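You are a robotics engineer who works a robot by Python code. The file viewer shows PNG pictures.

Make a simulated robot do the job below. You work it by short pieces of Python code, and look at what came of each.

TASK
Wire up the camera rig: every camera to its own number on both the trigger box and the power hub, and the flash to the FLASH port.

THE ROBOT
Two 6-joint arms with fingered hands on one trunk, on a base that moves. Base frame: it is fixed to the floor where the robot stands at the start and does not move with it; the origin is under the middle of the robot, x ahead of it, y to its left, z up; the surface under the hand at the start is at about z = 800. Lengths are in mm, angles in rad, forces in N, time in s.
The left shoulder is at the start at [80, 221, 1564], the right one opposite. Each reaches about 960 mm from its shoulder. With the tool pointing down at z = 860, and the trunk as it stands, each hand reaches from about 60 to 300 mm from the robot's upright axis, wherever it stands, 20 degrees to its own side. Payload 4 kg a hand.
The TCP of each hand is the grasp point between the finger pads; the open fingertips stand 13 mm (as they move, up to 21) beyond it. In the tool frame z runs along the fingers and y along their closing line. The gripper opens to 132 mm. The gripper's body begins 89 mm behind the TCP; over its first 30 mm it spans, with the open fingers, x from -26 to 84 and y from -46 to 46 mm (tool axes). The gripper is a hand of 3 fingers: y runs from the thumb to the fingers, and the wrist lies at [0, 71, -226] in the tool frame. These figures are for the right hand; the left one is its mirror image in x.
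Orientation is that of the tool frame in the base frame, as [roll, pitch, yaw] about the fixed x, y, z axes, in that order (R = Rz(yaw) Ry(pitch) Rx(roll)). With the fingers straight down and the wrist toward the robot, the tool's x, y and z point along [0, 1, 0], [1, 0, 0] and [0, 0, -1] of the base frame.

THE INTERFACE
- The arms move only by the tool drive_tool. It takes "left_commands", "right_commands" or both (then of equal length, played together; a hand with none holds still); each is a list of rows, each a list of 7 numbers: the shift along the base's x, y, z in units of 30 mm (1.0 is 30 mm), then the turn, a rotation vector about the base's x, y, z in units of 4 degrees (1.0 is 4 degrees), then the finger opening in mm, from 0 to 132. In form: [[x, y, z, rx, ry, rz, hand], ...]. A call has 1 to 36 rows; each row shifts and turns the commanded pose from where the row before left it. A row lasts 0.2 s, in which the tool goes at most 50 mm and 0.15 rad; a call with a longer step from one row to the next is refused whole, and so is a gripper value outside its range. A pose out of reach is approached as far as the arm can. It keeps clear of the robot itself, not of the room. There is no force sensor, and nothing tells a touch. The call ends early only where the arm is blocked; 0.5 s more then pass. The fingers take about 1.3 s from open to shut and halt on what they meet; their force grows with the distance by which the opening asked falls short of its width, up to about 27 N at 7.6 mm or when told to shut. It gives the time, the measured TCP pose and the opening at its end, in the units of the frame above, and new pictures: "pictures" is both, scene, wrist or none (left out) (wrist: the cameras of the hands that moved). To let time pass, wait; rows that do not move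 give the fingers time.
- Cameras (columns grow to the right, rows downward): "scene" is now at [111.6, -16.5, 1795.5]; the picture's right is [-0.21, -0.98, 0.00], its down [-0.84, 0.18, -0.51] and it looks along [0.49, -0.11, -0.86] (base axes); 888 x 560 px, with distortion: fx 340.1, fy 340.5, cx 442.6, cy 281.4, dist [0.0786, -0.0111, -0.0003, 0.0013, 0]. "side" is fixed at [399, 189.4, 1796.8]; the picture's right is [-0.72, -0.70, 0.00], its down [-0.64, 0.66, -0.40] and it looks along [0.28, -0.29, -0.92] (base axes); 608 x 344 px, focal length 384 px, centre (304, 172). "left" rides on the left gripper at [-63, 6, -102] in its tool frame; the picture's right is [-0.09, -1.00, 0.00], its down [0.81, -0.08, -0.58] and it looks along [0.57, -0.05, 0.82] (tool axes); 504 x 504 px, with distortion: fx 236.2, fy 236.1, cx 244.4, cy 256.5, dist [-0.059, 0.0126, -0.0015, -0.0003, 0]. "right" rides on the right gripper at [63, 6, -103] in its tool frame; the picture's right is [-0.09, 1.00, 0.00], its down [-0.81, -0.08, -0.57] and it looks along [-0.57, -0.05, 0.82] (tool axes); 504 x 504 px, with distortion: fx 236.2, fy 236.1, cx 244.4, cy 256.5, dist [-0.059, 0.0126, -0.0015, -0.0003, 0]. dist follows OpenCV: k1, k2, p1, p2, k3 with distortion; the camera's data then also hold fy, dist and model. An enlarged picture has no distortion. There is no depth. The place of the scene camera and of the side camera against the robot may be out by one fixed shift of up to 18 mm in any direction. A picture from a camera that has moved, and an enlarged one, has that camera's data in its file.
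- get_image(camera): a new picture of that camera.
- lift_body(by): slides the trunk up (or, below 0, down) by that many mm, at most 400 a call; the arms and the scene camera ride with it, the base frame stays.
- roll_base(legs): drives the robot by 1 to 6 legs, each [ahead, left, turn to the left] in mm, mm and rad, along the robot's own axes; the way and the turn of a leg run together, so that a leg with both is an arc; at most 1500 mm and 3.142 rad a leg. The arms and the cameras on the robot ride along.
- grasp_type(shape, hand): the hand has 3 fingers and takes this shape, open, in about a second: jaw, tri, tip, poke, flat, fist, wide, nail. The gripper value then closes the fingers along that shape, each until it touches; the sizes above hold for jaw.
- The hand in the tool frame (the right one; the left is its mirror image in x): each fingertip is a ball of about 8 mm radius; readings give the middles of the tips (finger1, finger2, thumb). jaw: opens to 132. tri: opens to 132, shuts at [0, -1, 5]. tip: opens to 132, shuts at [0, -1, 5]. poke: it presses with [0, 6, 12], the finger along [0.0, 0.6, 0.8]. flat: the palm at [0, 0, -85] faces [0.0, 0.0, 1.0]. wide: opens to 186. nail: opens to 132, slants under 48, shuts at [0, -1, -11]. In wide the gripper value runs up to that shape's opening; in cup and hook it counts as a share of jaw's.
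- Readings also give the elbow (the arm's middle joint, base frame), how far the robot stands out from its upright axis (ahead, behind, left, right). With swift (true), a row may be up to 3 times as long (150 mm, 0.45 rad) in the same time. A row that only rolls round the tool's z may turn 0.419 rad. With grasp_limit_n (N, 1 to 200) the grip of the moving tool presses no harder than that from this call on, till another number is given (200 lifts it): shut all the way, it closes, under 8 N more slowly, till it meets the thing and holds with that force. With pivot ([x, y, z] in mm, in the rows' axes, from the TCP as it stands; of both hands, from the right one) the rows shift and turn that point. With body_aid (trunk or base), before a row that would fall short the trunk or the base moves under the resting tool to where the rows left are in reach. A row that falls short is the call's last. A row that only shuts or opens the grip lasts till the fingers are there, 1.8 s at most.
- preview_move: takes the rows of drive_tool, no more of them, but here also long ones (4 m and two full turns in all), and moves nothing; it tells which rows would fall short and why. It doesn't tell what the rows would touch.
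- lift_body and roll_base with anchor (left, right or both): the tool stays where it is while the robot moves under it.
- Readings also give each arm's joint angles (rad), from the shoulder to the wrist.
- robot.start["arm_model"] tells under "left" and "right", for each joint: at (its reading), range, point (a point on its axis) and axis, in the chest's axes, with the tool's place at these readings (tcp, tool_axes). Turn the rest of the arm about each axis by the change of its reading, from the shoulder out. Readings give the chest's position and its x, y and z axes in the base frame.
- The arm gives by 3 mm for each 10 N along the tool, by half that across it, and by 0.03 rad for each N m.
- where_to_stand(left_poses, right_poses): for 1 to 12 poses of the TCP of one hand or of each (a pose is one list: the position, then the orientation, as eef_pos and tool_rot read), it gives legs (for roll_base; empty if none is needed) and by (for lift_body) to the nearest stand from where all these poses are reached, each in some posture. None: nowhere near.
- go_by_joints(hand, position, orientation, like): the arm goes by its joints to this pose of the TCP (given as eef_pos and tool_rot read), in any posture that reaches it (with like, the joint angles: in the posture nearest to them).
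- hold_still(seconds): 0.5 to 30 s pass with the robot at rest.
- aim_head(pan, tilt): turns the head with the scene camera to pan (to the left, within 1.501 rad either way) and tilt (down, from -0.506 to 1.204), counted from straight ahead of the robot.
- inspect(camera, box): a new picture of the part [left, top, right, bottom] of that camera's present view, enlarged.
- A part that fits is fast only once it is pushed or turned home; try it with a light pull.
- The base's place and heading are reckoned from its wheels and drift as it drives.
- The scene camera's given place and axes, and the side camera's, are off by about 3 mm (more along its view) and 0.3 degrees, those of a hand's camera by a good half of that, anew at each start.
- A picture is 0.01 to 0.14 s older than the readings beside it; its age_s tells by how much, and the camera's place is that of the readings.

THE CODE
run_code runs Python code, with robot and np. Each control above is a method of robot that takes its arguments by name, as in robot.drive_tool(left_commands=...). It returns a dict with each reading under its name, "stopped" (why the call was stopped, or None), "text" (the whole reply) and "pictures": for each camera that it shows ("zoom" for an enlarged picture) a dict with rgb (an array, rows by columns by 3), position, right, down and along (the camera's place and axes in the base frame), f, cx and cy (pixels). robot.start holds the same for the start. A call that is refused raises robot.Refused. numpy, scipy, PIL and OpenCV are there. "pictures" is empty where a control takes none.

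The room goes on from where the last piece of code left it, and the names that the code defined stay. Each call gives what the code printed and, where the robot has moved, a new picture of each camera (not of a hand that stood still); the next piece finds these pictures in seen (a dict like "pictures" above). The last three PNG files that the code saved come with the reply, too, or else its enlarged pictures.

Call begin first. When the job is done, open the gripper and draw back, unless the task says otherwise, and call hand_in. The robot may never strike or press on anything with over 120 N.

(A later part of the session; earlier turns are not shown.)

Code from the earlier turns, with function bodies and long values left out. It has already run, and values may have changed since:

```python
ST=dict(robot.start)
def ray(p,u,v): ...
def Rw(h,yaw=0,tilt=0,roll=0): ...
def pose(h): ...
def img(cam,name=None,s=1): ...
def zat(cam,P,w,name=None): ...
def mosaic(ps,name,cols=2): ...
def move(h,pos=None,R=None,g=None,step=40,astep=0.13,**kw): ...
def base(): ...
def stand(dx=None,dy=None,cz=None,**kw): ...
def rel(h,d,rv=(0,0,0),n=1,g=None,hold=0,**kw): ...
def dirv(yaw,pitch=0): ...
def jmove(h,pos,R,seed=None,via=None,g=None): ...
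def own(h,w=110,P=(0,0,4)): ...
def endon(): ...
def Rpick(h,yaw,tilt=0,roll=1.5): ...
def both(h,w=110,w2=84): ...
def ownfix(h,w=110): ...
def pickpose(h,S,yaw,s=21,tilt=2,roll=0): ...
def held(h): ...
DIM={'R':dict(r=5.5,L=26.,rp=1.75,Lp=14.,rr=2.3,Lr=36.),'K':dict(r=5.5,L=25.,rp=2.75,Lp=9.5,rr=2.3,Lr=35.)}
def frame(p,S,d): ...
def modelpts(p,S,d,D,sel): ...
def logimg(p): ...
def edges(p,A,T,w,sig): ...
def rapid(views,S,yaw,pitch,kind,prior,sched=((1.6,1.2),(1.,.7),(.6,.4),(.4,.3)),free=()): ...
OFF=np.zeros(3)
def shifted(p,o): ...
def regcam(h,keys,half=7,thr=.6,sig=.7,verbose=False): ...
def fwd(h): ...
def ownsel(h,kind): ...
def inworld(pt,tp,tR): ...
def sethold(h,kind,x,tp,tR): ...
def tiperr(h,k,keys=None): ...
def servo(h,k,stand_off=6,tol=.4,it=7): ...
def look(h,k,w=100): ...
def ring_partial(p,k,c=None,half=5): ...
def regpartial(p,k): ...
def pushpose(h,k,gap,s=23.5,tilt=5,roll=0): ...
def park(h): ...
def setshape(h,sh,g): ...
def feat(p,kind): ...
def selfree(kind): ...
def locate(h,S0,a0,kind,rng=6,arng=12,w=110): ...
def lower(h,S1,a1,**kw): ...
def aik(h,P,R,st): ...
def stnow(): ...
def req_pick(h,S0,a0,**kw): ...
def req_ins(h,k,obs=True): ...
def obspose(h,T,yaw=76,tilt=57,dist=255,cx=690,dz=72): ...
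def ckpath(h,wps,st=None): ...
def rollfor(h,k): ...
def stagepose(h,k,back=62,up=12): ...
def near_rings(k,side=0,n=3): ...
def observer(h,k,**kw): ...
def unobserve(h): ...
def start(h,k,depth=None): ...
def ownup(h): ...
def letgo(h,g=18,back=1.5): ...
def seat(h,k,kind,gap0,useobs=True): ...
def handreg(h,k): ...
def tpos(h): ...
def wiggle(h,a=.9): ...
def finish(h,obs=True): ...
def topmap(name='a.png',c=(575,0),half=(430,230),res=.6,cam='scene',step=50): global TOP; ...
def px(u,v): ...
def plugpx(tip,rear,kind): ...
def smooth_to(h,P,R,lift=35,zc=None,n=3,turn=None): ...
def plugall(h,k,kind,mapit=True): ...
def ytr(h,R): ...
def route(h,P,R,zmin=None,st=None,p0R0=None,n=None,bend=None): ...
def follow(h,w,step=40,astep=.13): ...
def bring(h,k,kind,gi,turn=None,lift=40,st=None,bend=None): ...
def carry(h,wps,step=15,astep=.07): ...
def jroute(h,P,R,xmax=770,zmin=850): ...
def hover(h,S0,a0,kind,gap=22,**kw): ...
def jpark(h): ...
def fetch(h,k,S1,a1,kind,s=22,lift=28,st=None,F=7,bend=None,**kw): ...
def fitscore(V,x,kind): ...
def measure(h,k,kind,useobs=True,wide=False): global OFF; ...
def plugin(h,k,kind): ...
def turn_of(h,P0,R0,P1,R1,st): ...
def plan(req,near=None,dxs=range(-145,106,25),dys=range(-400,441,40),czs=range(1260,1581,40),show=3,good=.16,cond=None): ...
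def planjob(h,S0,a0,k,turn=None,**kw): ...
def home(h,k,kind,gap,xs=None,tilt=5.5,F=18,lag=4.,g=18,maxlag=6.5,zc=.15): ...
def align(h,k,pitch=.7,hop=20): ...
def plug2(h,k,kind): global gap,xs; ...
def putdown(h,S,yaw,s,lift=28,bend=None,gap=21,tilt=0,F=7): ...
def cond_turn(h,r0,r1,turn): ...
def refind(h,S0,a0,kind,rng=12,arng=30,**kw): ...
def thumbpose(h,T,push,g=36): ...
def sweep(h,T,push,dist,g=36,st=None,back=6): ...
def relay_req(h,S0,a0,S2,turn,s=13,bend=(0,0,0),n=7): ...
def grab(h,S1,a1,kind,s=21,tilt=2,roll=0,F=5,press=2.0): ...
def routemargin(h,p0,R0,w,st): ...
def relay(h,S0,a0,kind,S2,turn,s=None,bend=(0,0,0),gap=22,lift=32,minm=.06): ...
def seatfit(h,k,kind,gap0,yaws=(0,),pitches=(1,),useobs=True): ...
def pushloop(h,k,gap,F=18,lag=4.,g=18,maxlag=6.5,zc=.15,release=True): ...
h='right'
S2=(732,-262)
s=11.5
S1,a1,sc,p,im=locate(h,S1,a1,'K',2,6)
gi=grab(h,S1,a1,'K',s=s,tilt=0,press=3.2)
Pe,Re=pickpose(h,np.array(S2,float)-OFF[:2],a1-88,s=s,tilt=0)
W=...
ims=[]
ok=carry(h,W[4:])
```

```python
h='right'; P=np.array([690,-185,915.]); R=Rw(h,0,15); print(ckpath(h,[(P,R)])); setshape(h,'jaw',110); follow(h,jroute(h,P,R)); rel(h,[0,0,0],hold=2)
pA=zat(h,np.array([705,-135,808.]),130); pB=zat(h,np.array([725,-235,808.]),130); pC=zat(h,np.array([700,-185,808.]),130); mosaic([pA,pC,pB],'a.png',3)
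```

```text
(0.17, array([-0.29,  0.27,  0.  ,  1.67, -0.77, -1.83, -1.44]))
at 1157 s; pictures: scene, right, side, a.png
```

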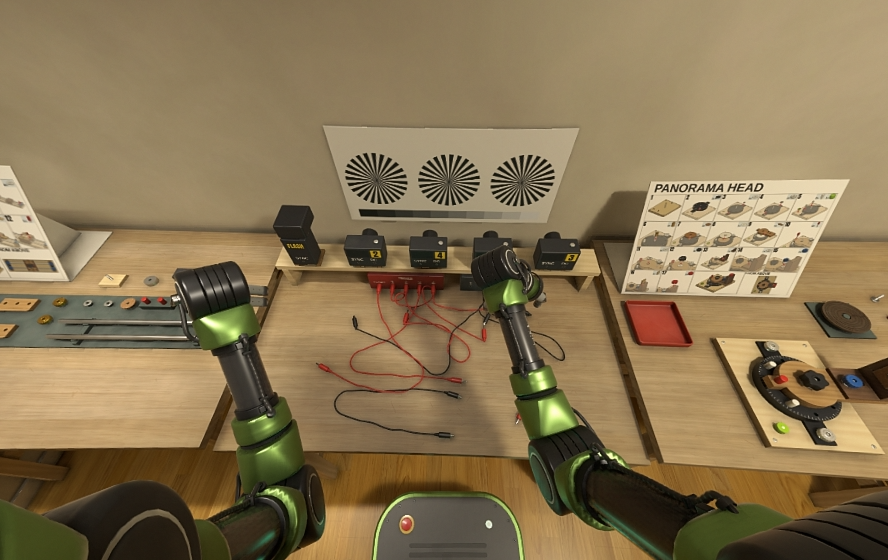

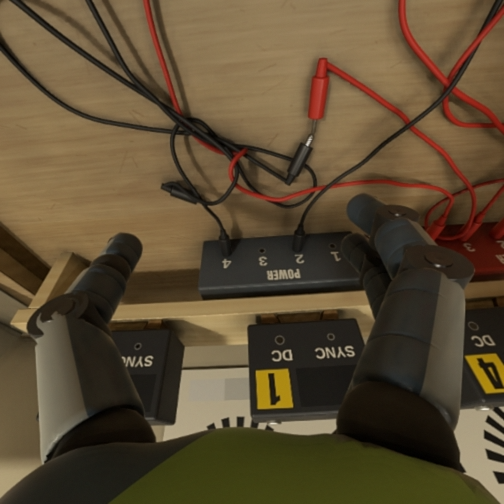

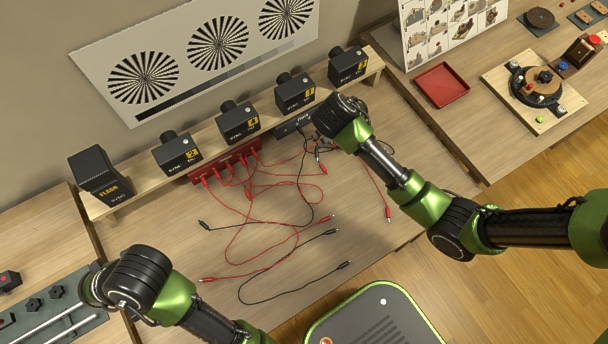

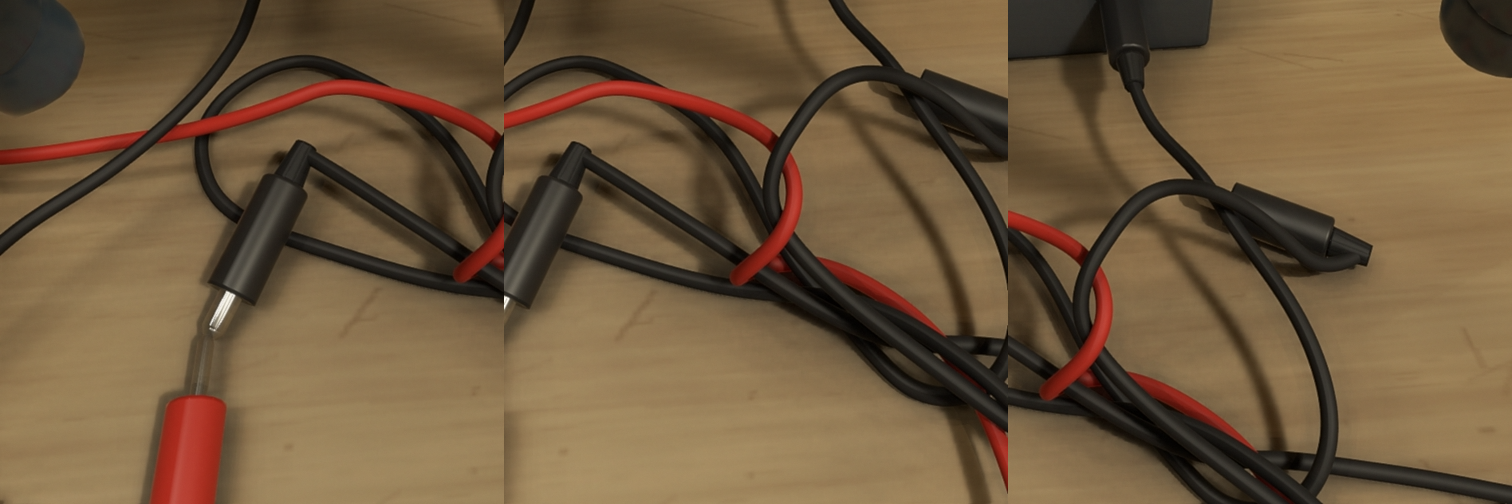

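```python
Sb,ab=plugpx((823,446),(886,313),'K'); print(Sb,ab,OFF)
rel('right',[-30,0,30],n=2); park('right')
Pg=np.r_[Sb-15.5*dirv(ab)[:2],815]; Pl=np.array([612,-168,815.])
rq=[('left',Pg,Rw('left',ab-180,8)),('left',Pg+[0,0,60],Rw('left',ab-180,8)),('left',Pl,Rw('left',-85,8)),('left',Pl+[0,0,50],Rw('left',-85,8))]
c1=cond_turn('left',rq[0],rq[2],-85-(ab-180))
st,m=plan(rq,cond=c1)
st2,m2=planjob('right',np.array([610.,-152]),95,'p3')
```

```text
[ 696.54 -130.14] 154.6538240580534 [-3.57  3.74  0.  ]
plan [(0.24, [105, -40, 1380]), (0.23, [105, -40, 1340]), (0.24, [80, -40, 1340])]
plan [(0.09, [105, -80, 1380]), (0.06, [80, -80, 1340]), (0.05, [105, -80, 1340])]
at 1161 s; pictures: scene, right, side
```

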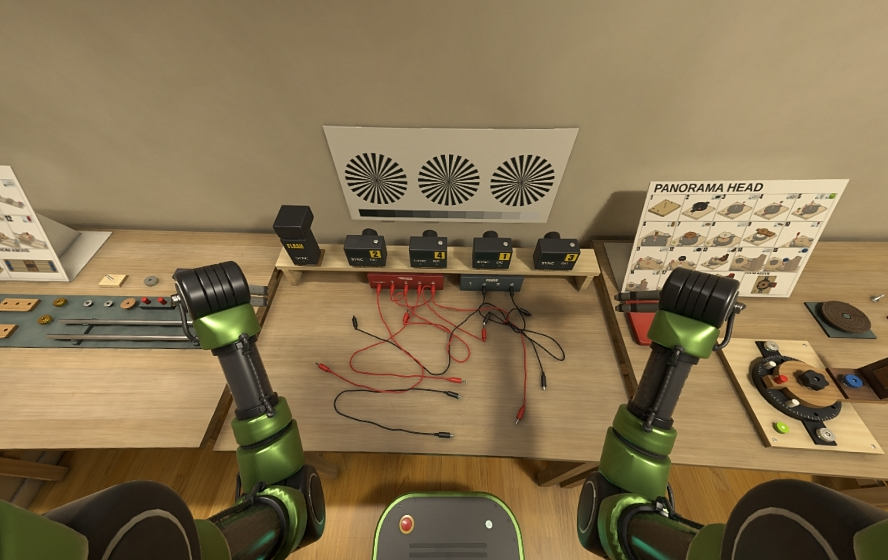

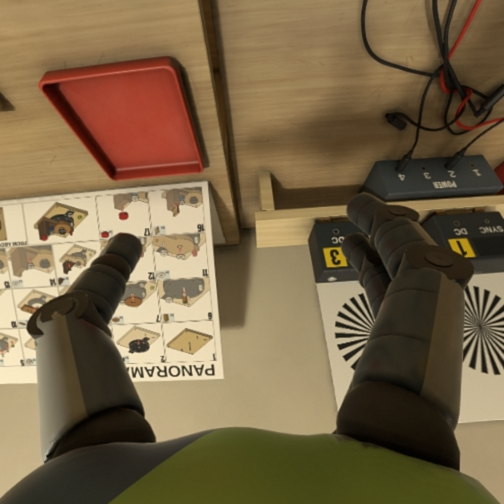

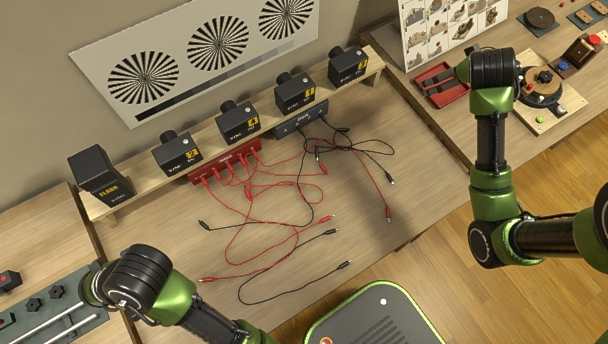

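```python
h='left'; R=Rw(h,ab-180,8); Pg=np.array([706,-131,815.]); w=jroute(h,Pg+[0,0,70],R)+[(Pg+[0,0,42],R)]; print(ckpath(h,w+[(Pg,R)]))
setshape(h,'jaw',18); follow(h,w); rel(h,[0,0,0],hold=2)
pL=zat(h,np.array([705,-132,808.]),110)
best=None
for S in ([692,-125,807],[696,-130,807],[694,-127,807]):
  for dx in(-2,2):
    V=[(pA,selfree('K')),(pL,selfree('K'))]
    x,q,ims=rapid(V,np.array(S,float)+[dx,0,0],152,-8,'K',[4,4,2,6,6],sched=((3.,2.2),(2.4,1.8),(1.6,1.2),(1.,.7),(.5,.35))); sc=fitscore(V,x,'K'); print(x,q,sc)
    if best is None or sc.sum()+q>best[0]: best=(sc.sum()+q,x,ims)
xb=best[1]; mosaic(best[2]+[img(h)],'a.png',3)
```

```text
(0.17, array([-0.68,  0.68,  0.  ,  0.73, -0.71, -1.49, -1.2 ]))
[ 694.52 -127.03  804.16  151.72  -15.61] 0.8727272727272727 [0.97 0.97]
[ 694.5  -127.11  804.54  151.96  -14.5 ] 0.8909090909090909 [0.97 0.97]
[ 693.63 -129.65  802.83  149.2   -18.79] 0.8181818181818182 [0.64 0.55]
[ 699.52 -129.87  806.4   152.05  -13.46] 0.9272727272727272 [0.69 0.66]
[ 694.51 -127.11  804.53  151.95  -14.42] 0.8909090909090909 [0.97 0.97]
[ 694.51 -127.11  804.54  151.96  -14.41] 0.8909090909090909 [0.97 0.98]
at 1168 s; pictures: scene, left, side, a.png
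```

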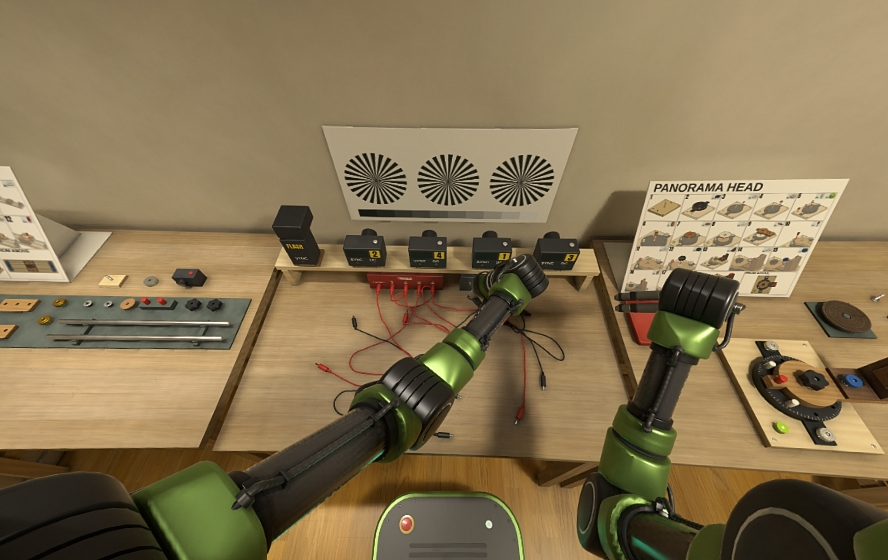

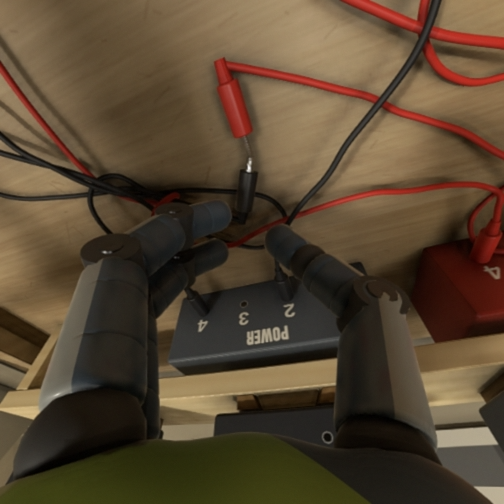

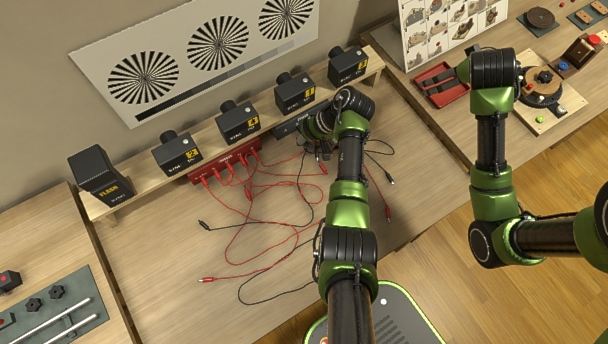

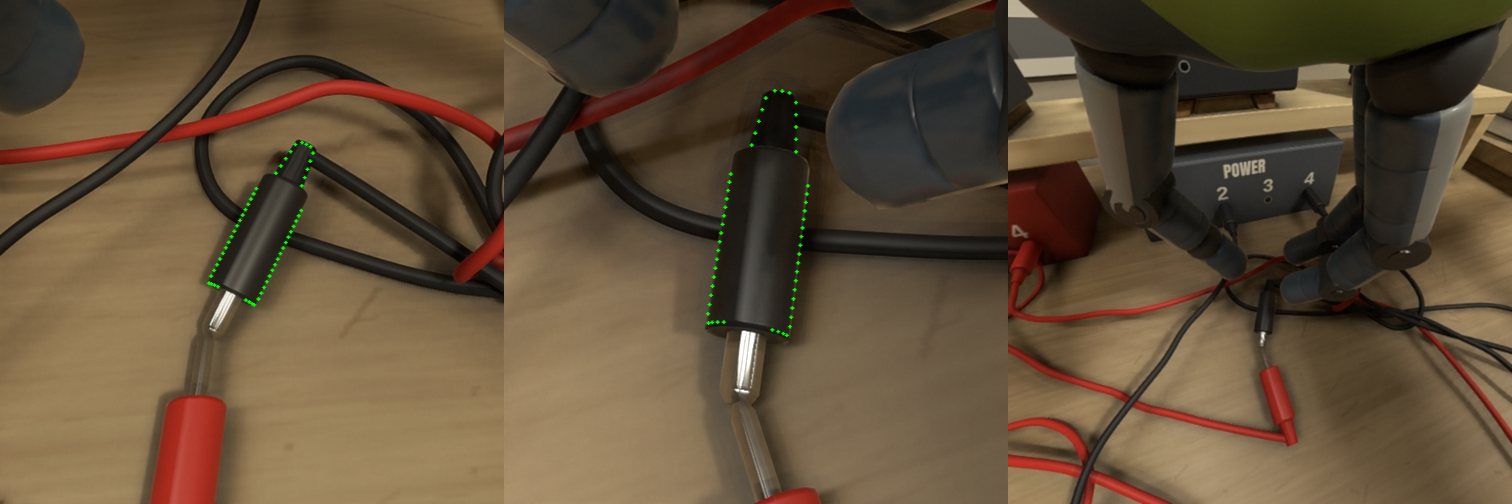

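```python
Sx=xb[:3]+[-.8,0.4,1.4]; d=dirv(xb[3],xb[4]); c=Sx-12.7*d; R=Rw(h,xb[3]-180,9); c[2]=810.6; P=c-R@[0,-.5,4.4]
move(h,P+[0,0,18],R,g=18,step=12); rel(h,[0,0,0],hold=2); i0=ownup(h)
for i in range(3):
    e=P-tpos(h)
    if i>0 and np.linalg.norm(e)<.8: break
    rel(h,e,n=4 if i==0 else 1,hold=3)
print(P-tpos(h)); i1=ownup(h)
rel(h,[0,0,0],g=0,grasp_limit_n=5,hold=1); i2=ownup(h); print(ST[h+'_finger_gap'])
rel(h,[-3,1,7],n=2,hold=2); print(ST[h+'_finger_gap']); mosaic([i0,i1,i2,ownup(h),img(h)],'a.png',3)
```

```text
[-0.16 -0.08 -0.7 ]
4.6
4.2
at 1175 s; pictures: scene, left, side, a.png
```

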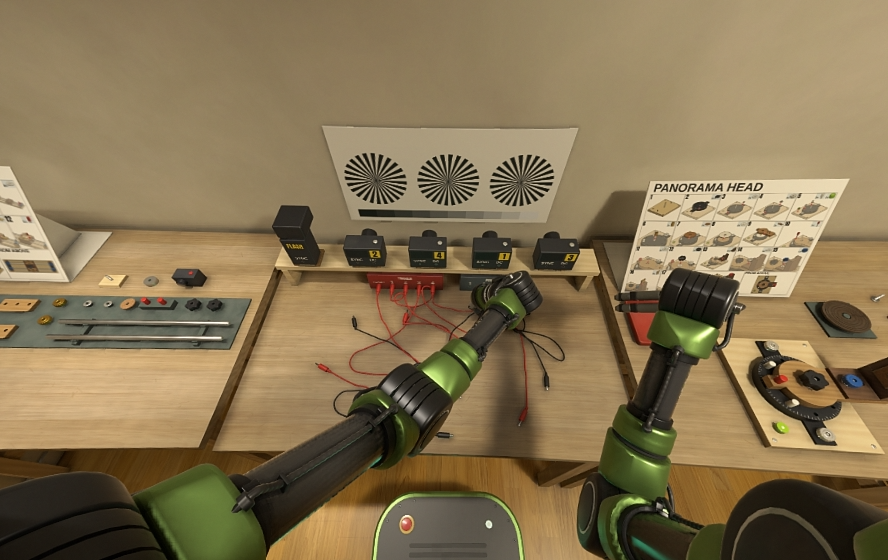

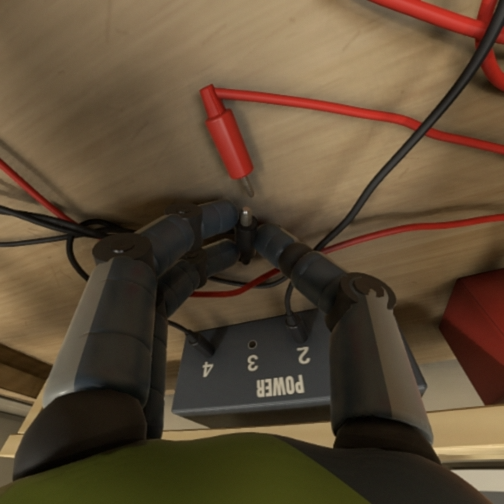

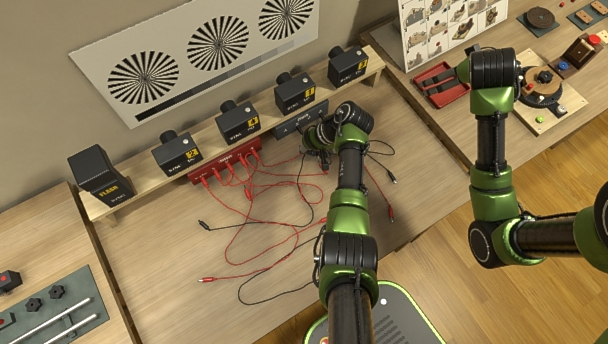

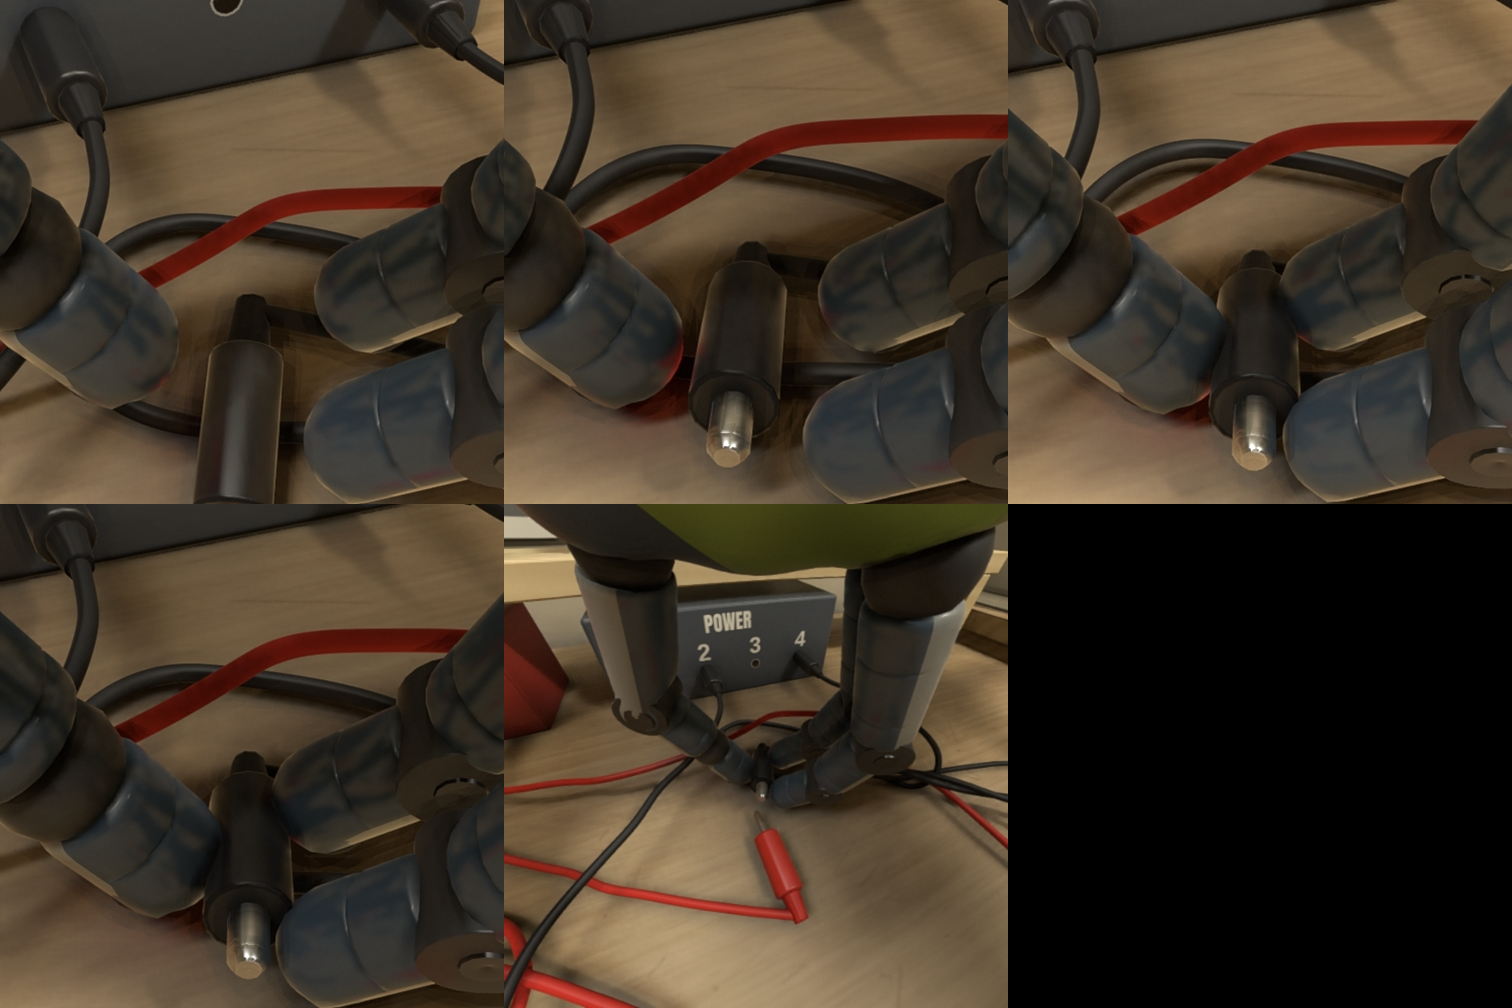

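```python
z0=pose(h)[0][2]; ims=[]
for P_,y_ in (([692,-143,z0+7],-32),([660,-158,z0+7],-48),([632,-166,z0+3],-70),([612,-168,z0-2],-90)):
    move(h,np.array(P_,float),Rw(h,y_,6),step=10,astep=.08); ims.append(ownup(h)); print(ST[h+'_finger_gap'])
    if ST[h+'_finger_gap']<2: break
mosaic(ims+[img(h)],'a.png',3)
```

```text
4.7
4.7
2.7
4.8
at 1183 s; pictures: scene, left, side, a.png
```

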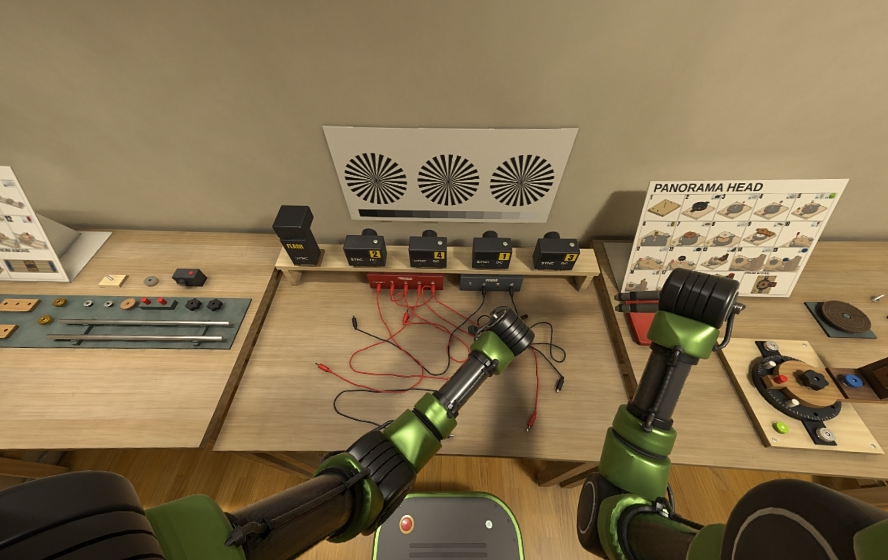

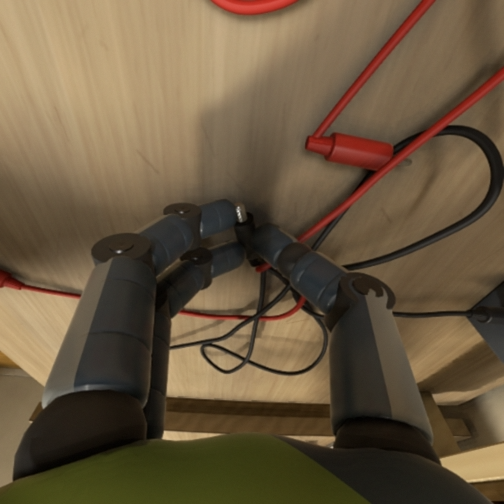

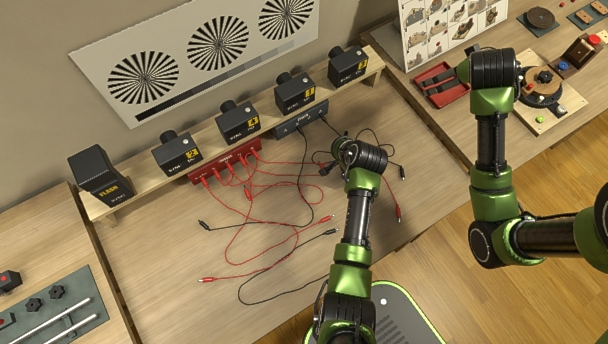

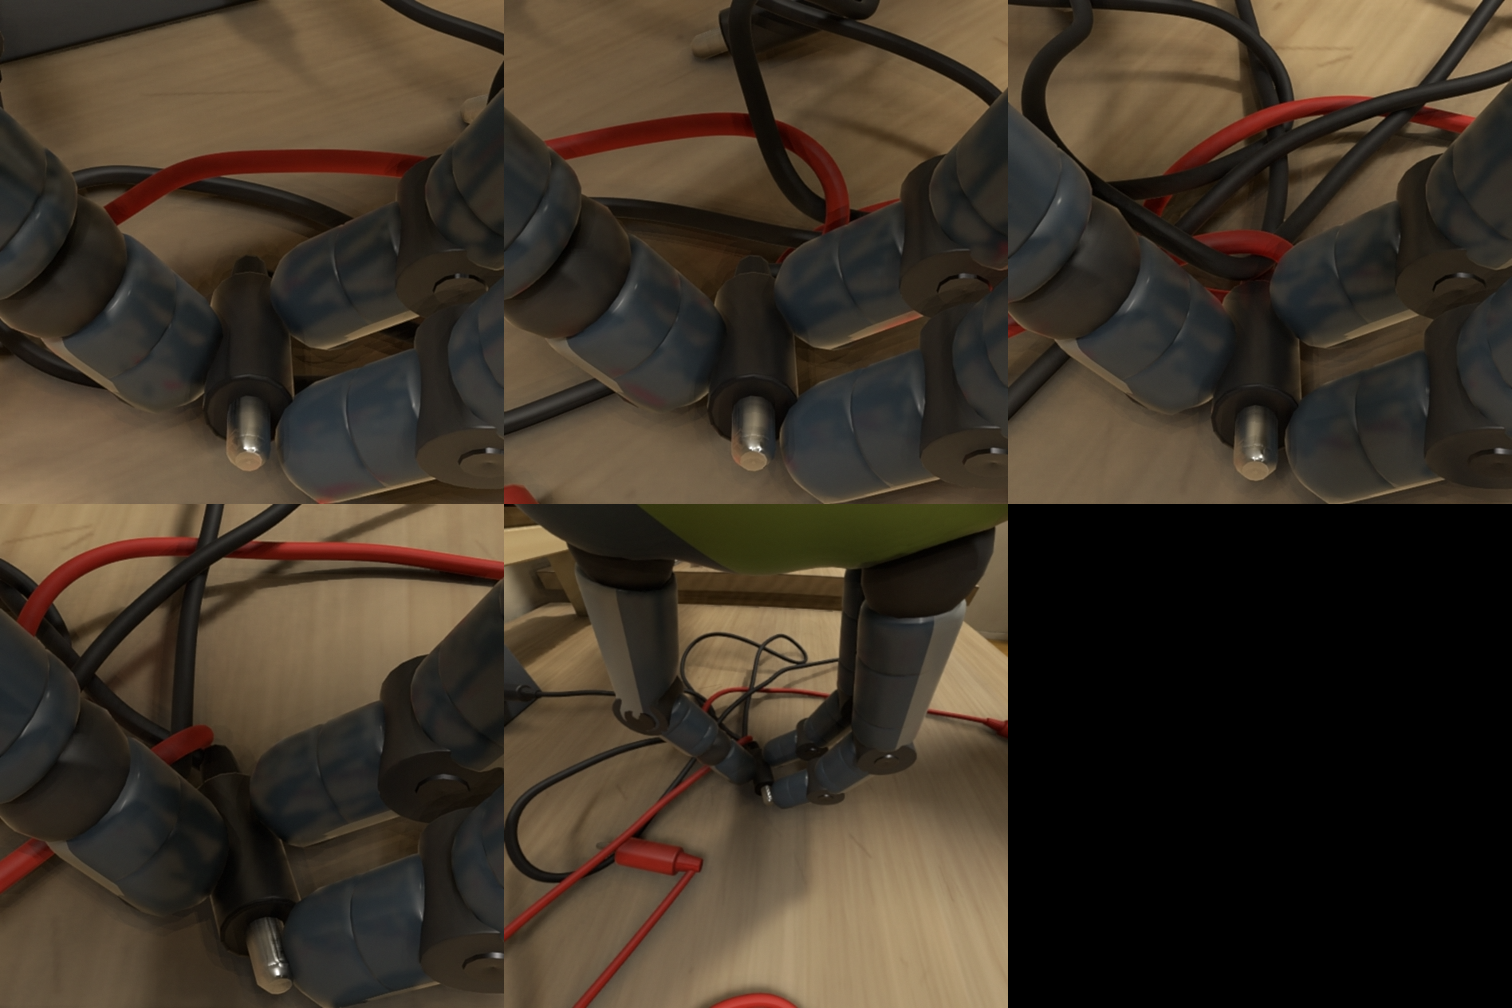

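```python
rel(h,[0,0,-4],hold=1); rel(h,[0,0,0],g=26,hold=2); rel(h,[0,0,15],n=3,hold=2); i0=img(h); rel(h,[0,0,35],n=3,hold=2); i1=img(h); i2=zat(h,np.array([640,-190,808.]),170); mosaic([i0,i1,i2],'a.png',3)
```

```text
at 1189 s; pictures: scene, left, side, a.png
```

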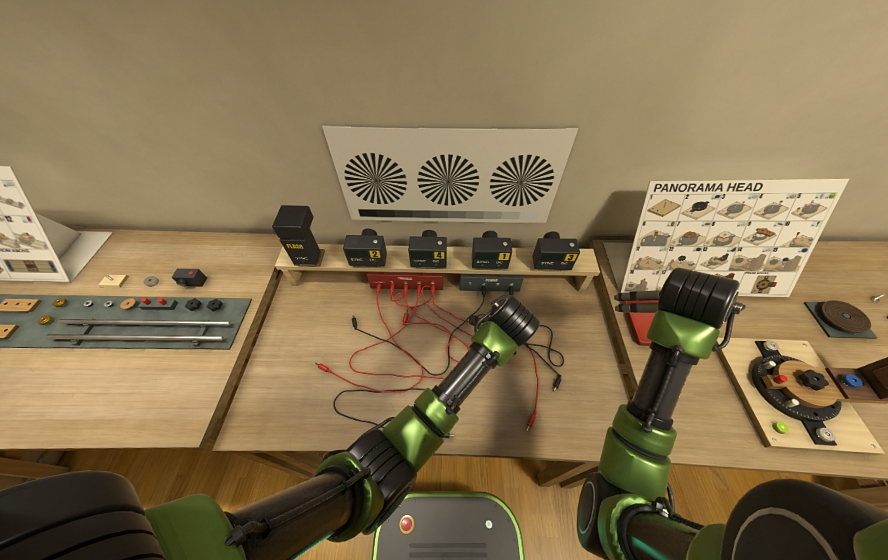

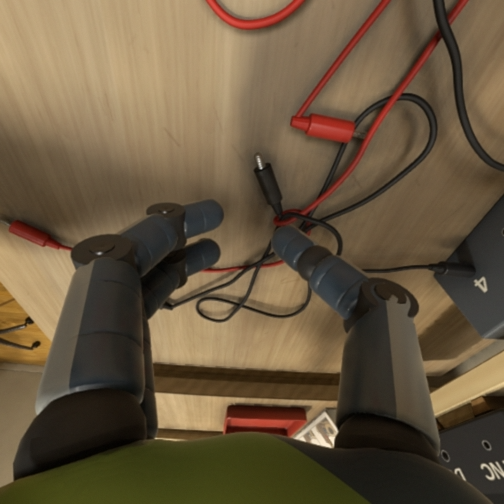

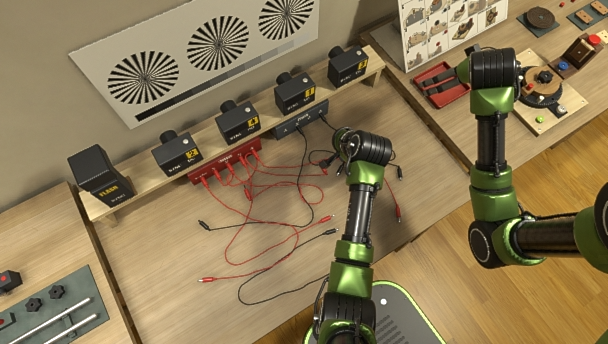

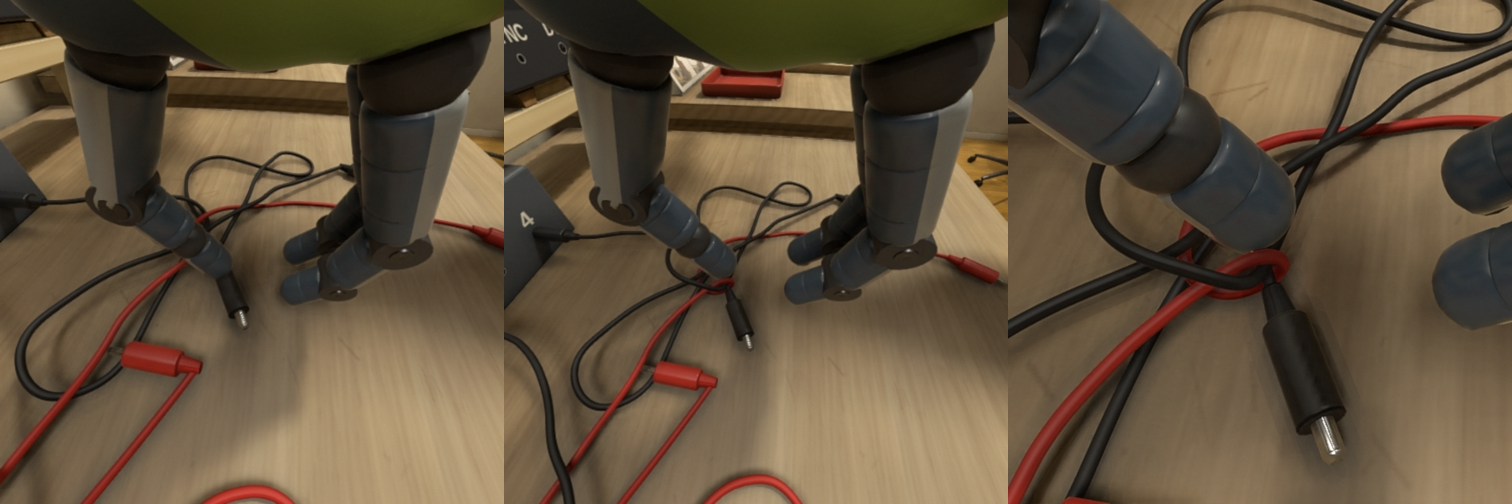

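```python
rel(h,[0,0,30],n=2); rel(h,[0,0,0],g=110,hold=1); pA=zat(h,np.array([650,-200,808.]),150); pB=zat(h,np.array([650,-280,808.]),150); mosaic([pA,pB],'a.png'); rel(h,[0,0,0],g=10); jpark(h); topmap('c.png',c=(620,-160),half=(230,200),res=.27)
```

```text
at 1198 s; pictures: scene, left, side, a.png, c.png
```

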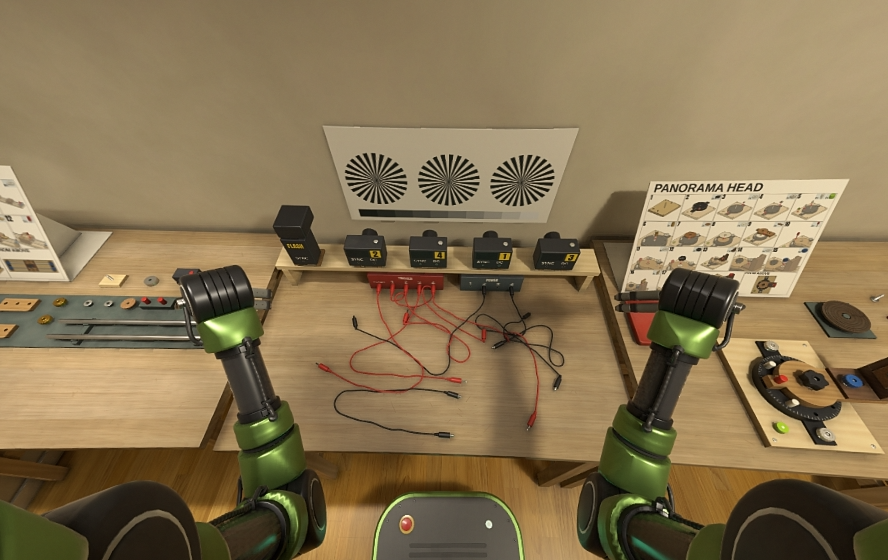

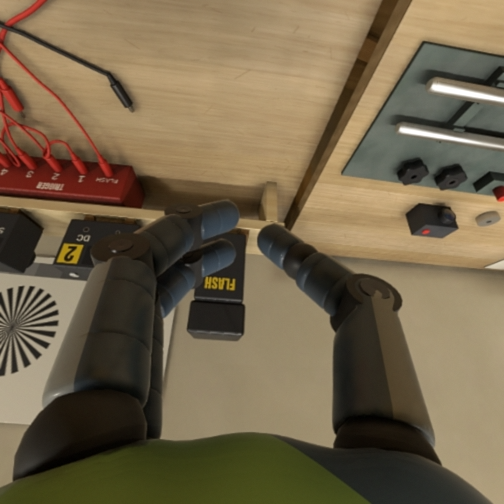

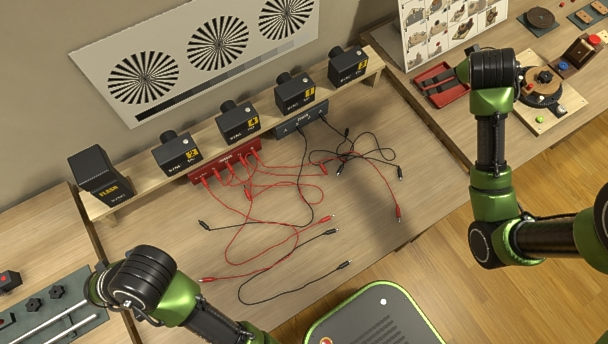

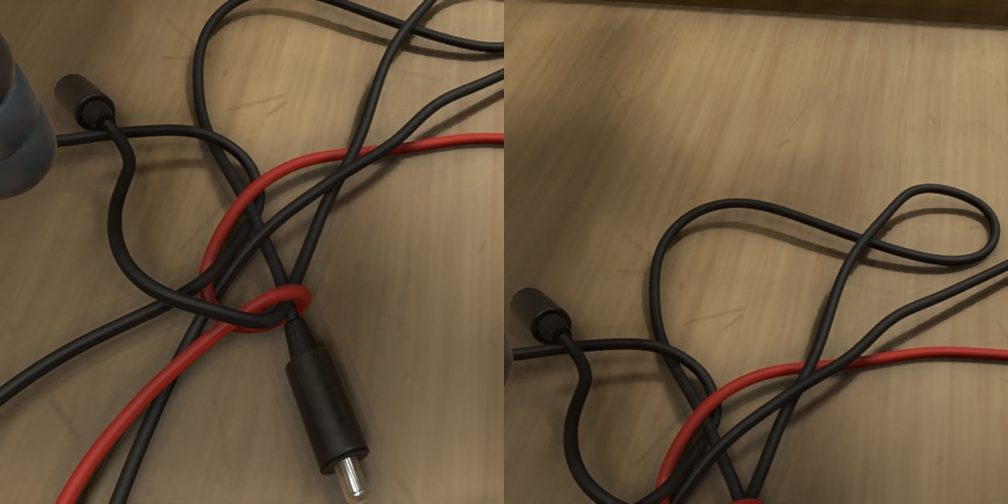

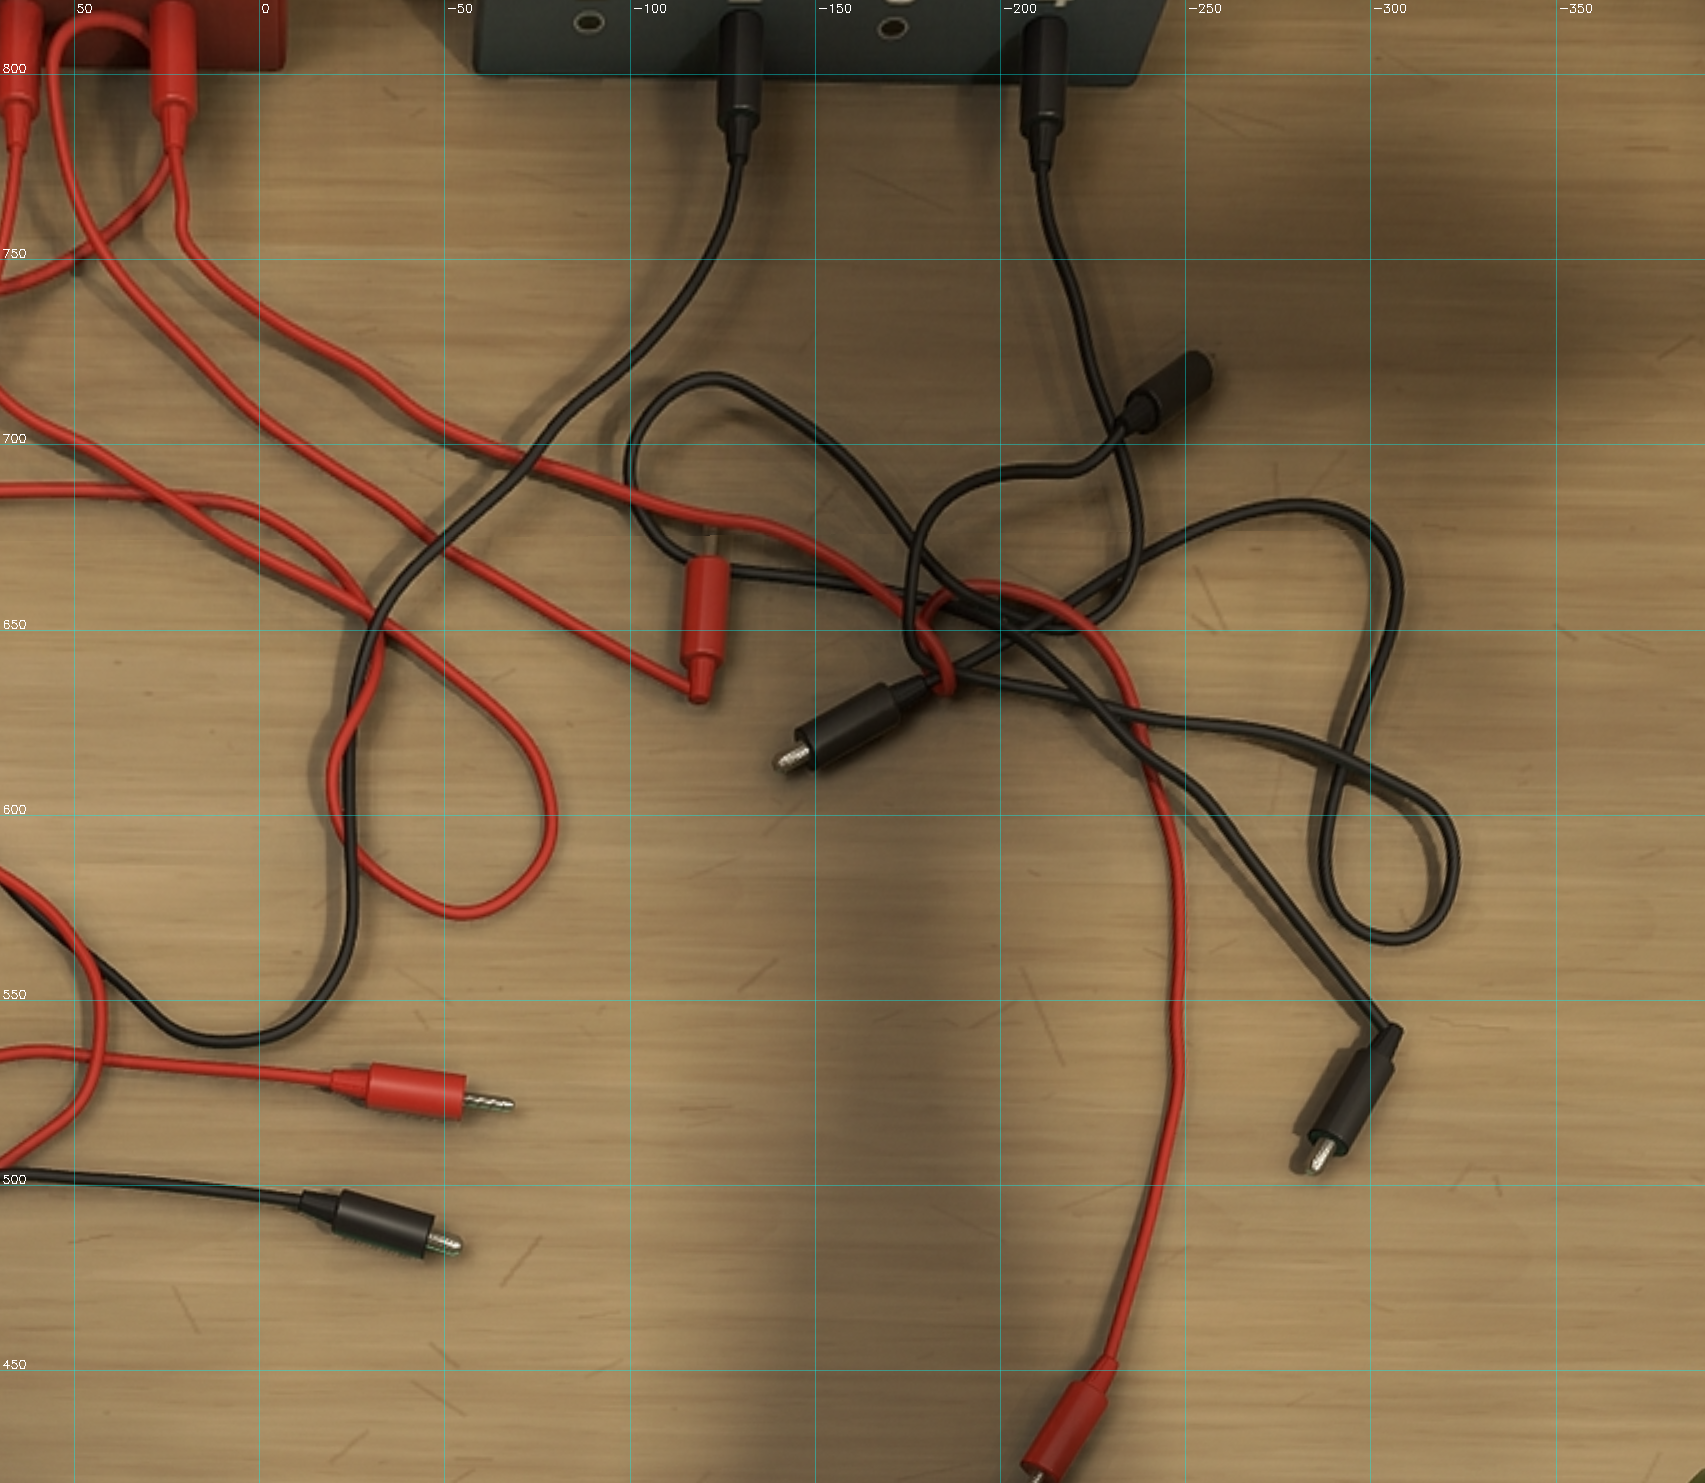

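```python
h='left'
rq=[(h,np.array([712,-245,818.]),Rw(h,-55,-25)),(h,np.array([700,-245,880.]),Rw(h,-55,-10)),(h,np.array([700,-440,850.]),Rw(h,-45,5)),(h,np.array([715,-360,812.]),Rw(h,-15,5)),(h,np.array([715,-360,870.]),Rw(h,-15,5))]
st,m=plan(rq); stand(*st)
setshape(h,'jaw',60); c=np.array([716,-246,812.]); VV=[]
for P_,R_ in ((np.array([690,-275,890.]),Rw(h,-5,5)),(np.array([715,-250,880.]),Rw(h,-60,-10))):
    print(ckpath(h,[(P_,R_)])); follow(h,jroute(h,P_,R_)); rel(h,[0,0,0],hold=2); VV.append(zat(h,c,120))
mosaic(VV,'a.png')
```

```text
plan [(0.21, [105, -320, 1380]), (0.18, [80, -320, 1340]), (0.16, [55, -320, 1300])]
base [ 106.38 -318.97    0.01] chest [ 109.16 -317.21 1381.1 ]
(0.04, array([-0.47,  0.45,  0.  ,  1.39, -0.74, -1.96, -1.4 ]))
(0.11, array([-0.43,  0.44,  0.  ,  1.37, -0.65, -1.5 , -2.31]))
at 1210 s; pictures: scene, right, left, side, a.png
```

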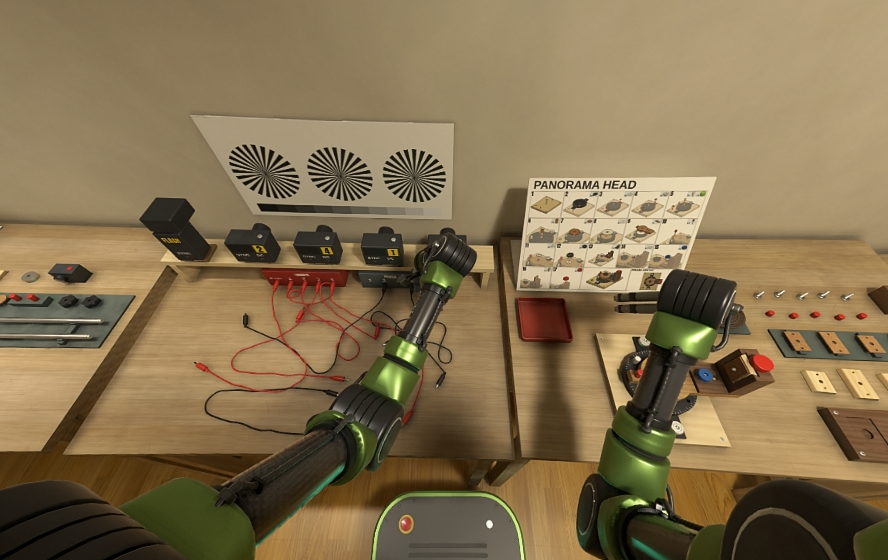

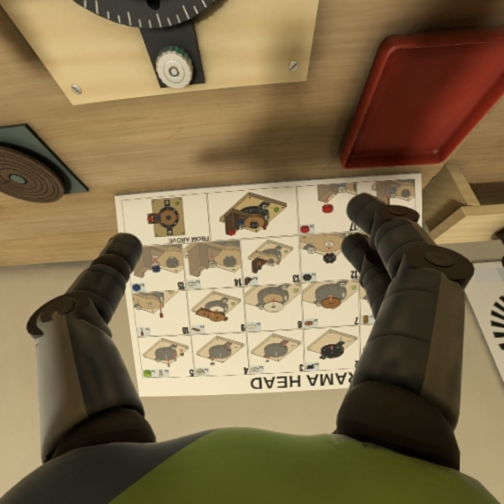

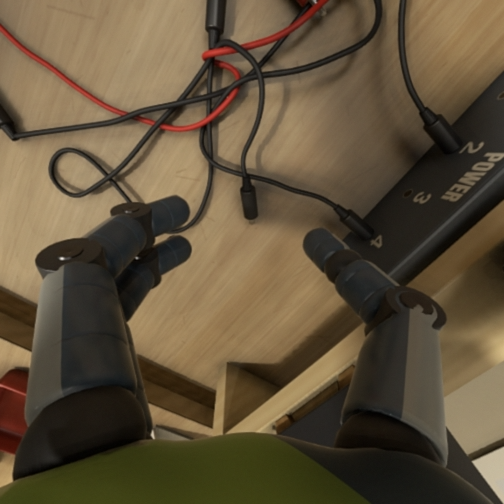

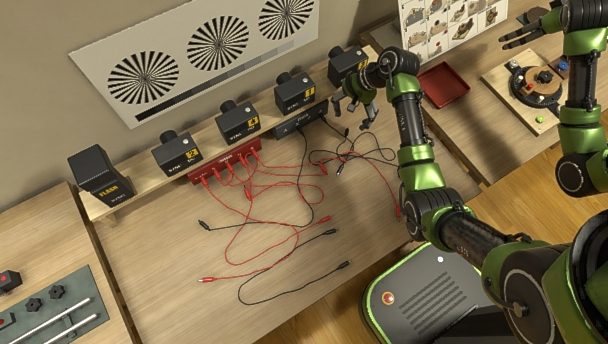

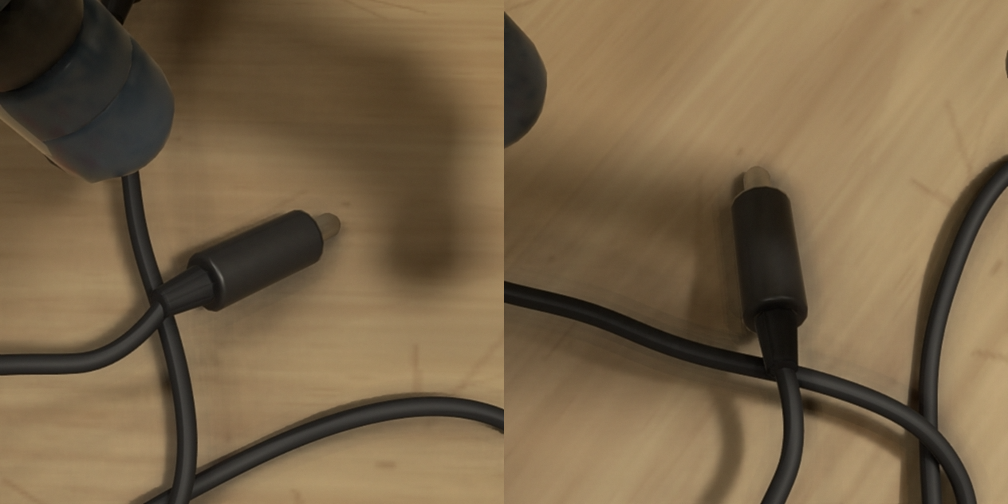

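```python
def tri2(pa,ua,pb,ub):
    o1,o2=pa['position'],pb['position']; d1=ray(pa,*ua); d2=ray(pb,*ub)
    d1=np.array(d1[-1] if isinstance(d1,tuple) else d1); d2=np.array(d2[-1] if isinstance(d2,tuple) else d2)
    t=np.linalg.lstsq(np.c_[d1,-d2],o2-o1,rcond=None)[0]; A,B=o1+t[0]*d1,o2+t[1]*d2; return (A+B)/2,np.linalg.norm(A-B)
def fit2(pa,ta,ra,pb,tb,rb,kind):
    T,e1=tri2(pa,ta,pb,tb); Rr,e2=tri2(pa,ra,pb,rb); d=(T-Rr)/np.linalg.norm(T-Rr); D=DIM[kind]; S=(T+Rr)/2+d*(D['Lr']-D['Lp'])/2; y,p=np.degrees([np.arctan2(d[1],d[0]),np.arcsin(d[2])]); print(T,Rr,e1,e2,np.linalg.norm(T-Rr),y,p)
    V=[(pa,selfree(kind)),(pb,selfree(kind))]; x,q,ims=rapid(V,S,y,p,kind,[3,3,3,6,6],sched=((2.4,1.8),(1.6,1.2),(1.,.7),(.5,.35))); print(x,q,fitscore(V,x,kind)); return x,ims
xa,ims=fit2(VV[0],(338,220),(163,303),VV[1],(757-504,168),(782-504,368),'K'); mosaic(ims,'a.png')
```

```text
[ 727.71 -260.4   802.77] [ 699.58 -230.57  819.9 ] 0.2303635599353677 0.6560116187040431 44.435633165314925 -46.664461055022144 -22.675337531953115
[ 721.46 -253.53  806.69  -46.53  -22.52] 0.9636363636363636 [0.96 0.96]
at 1210 s; pictures: a.png
```

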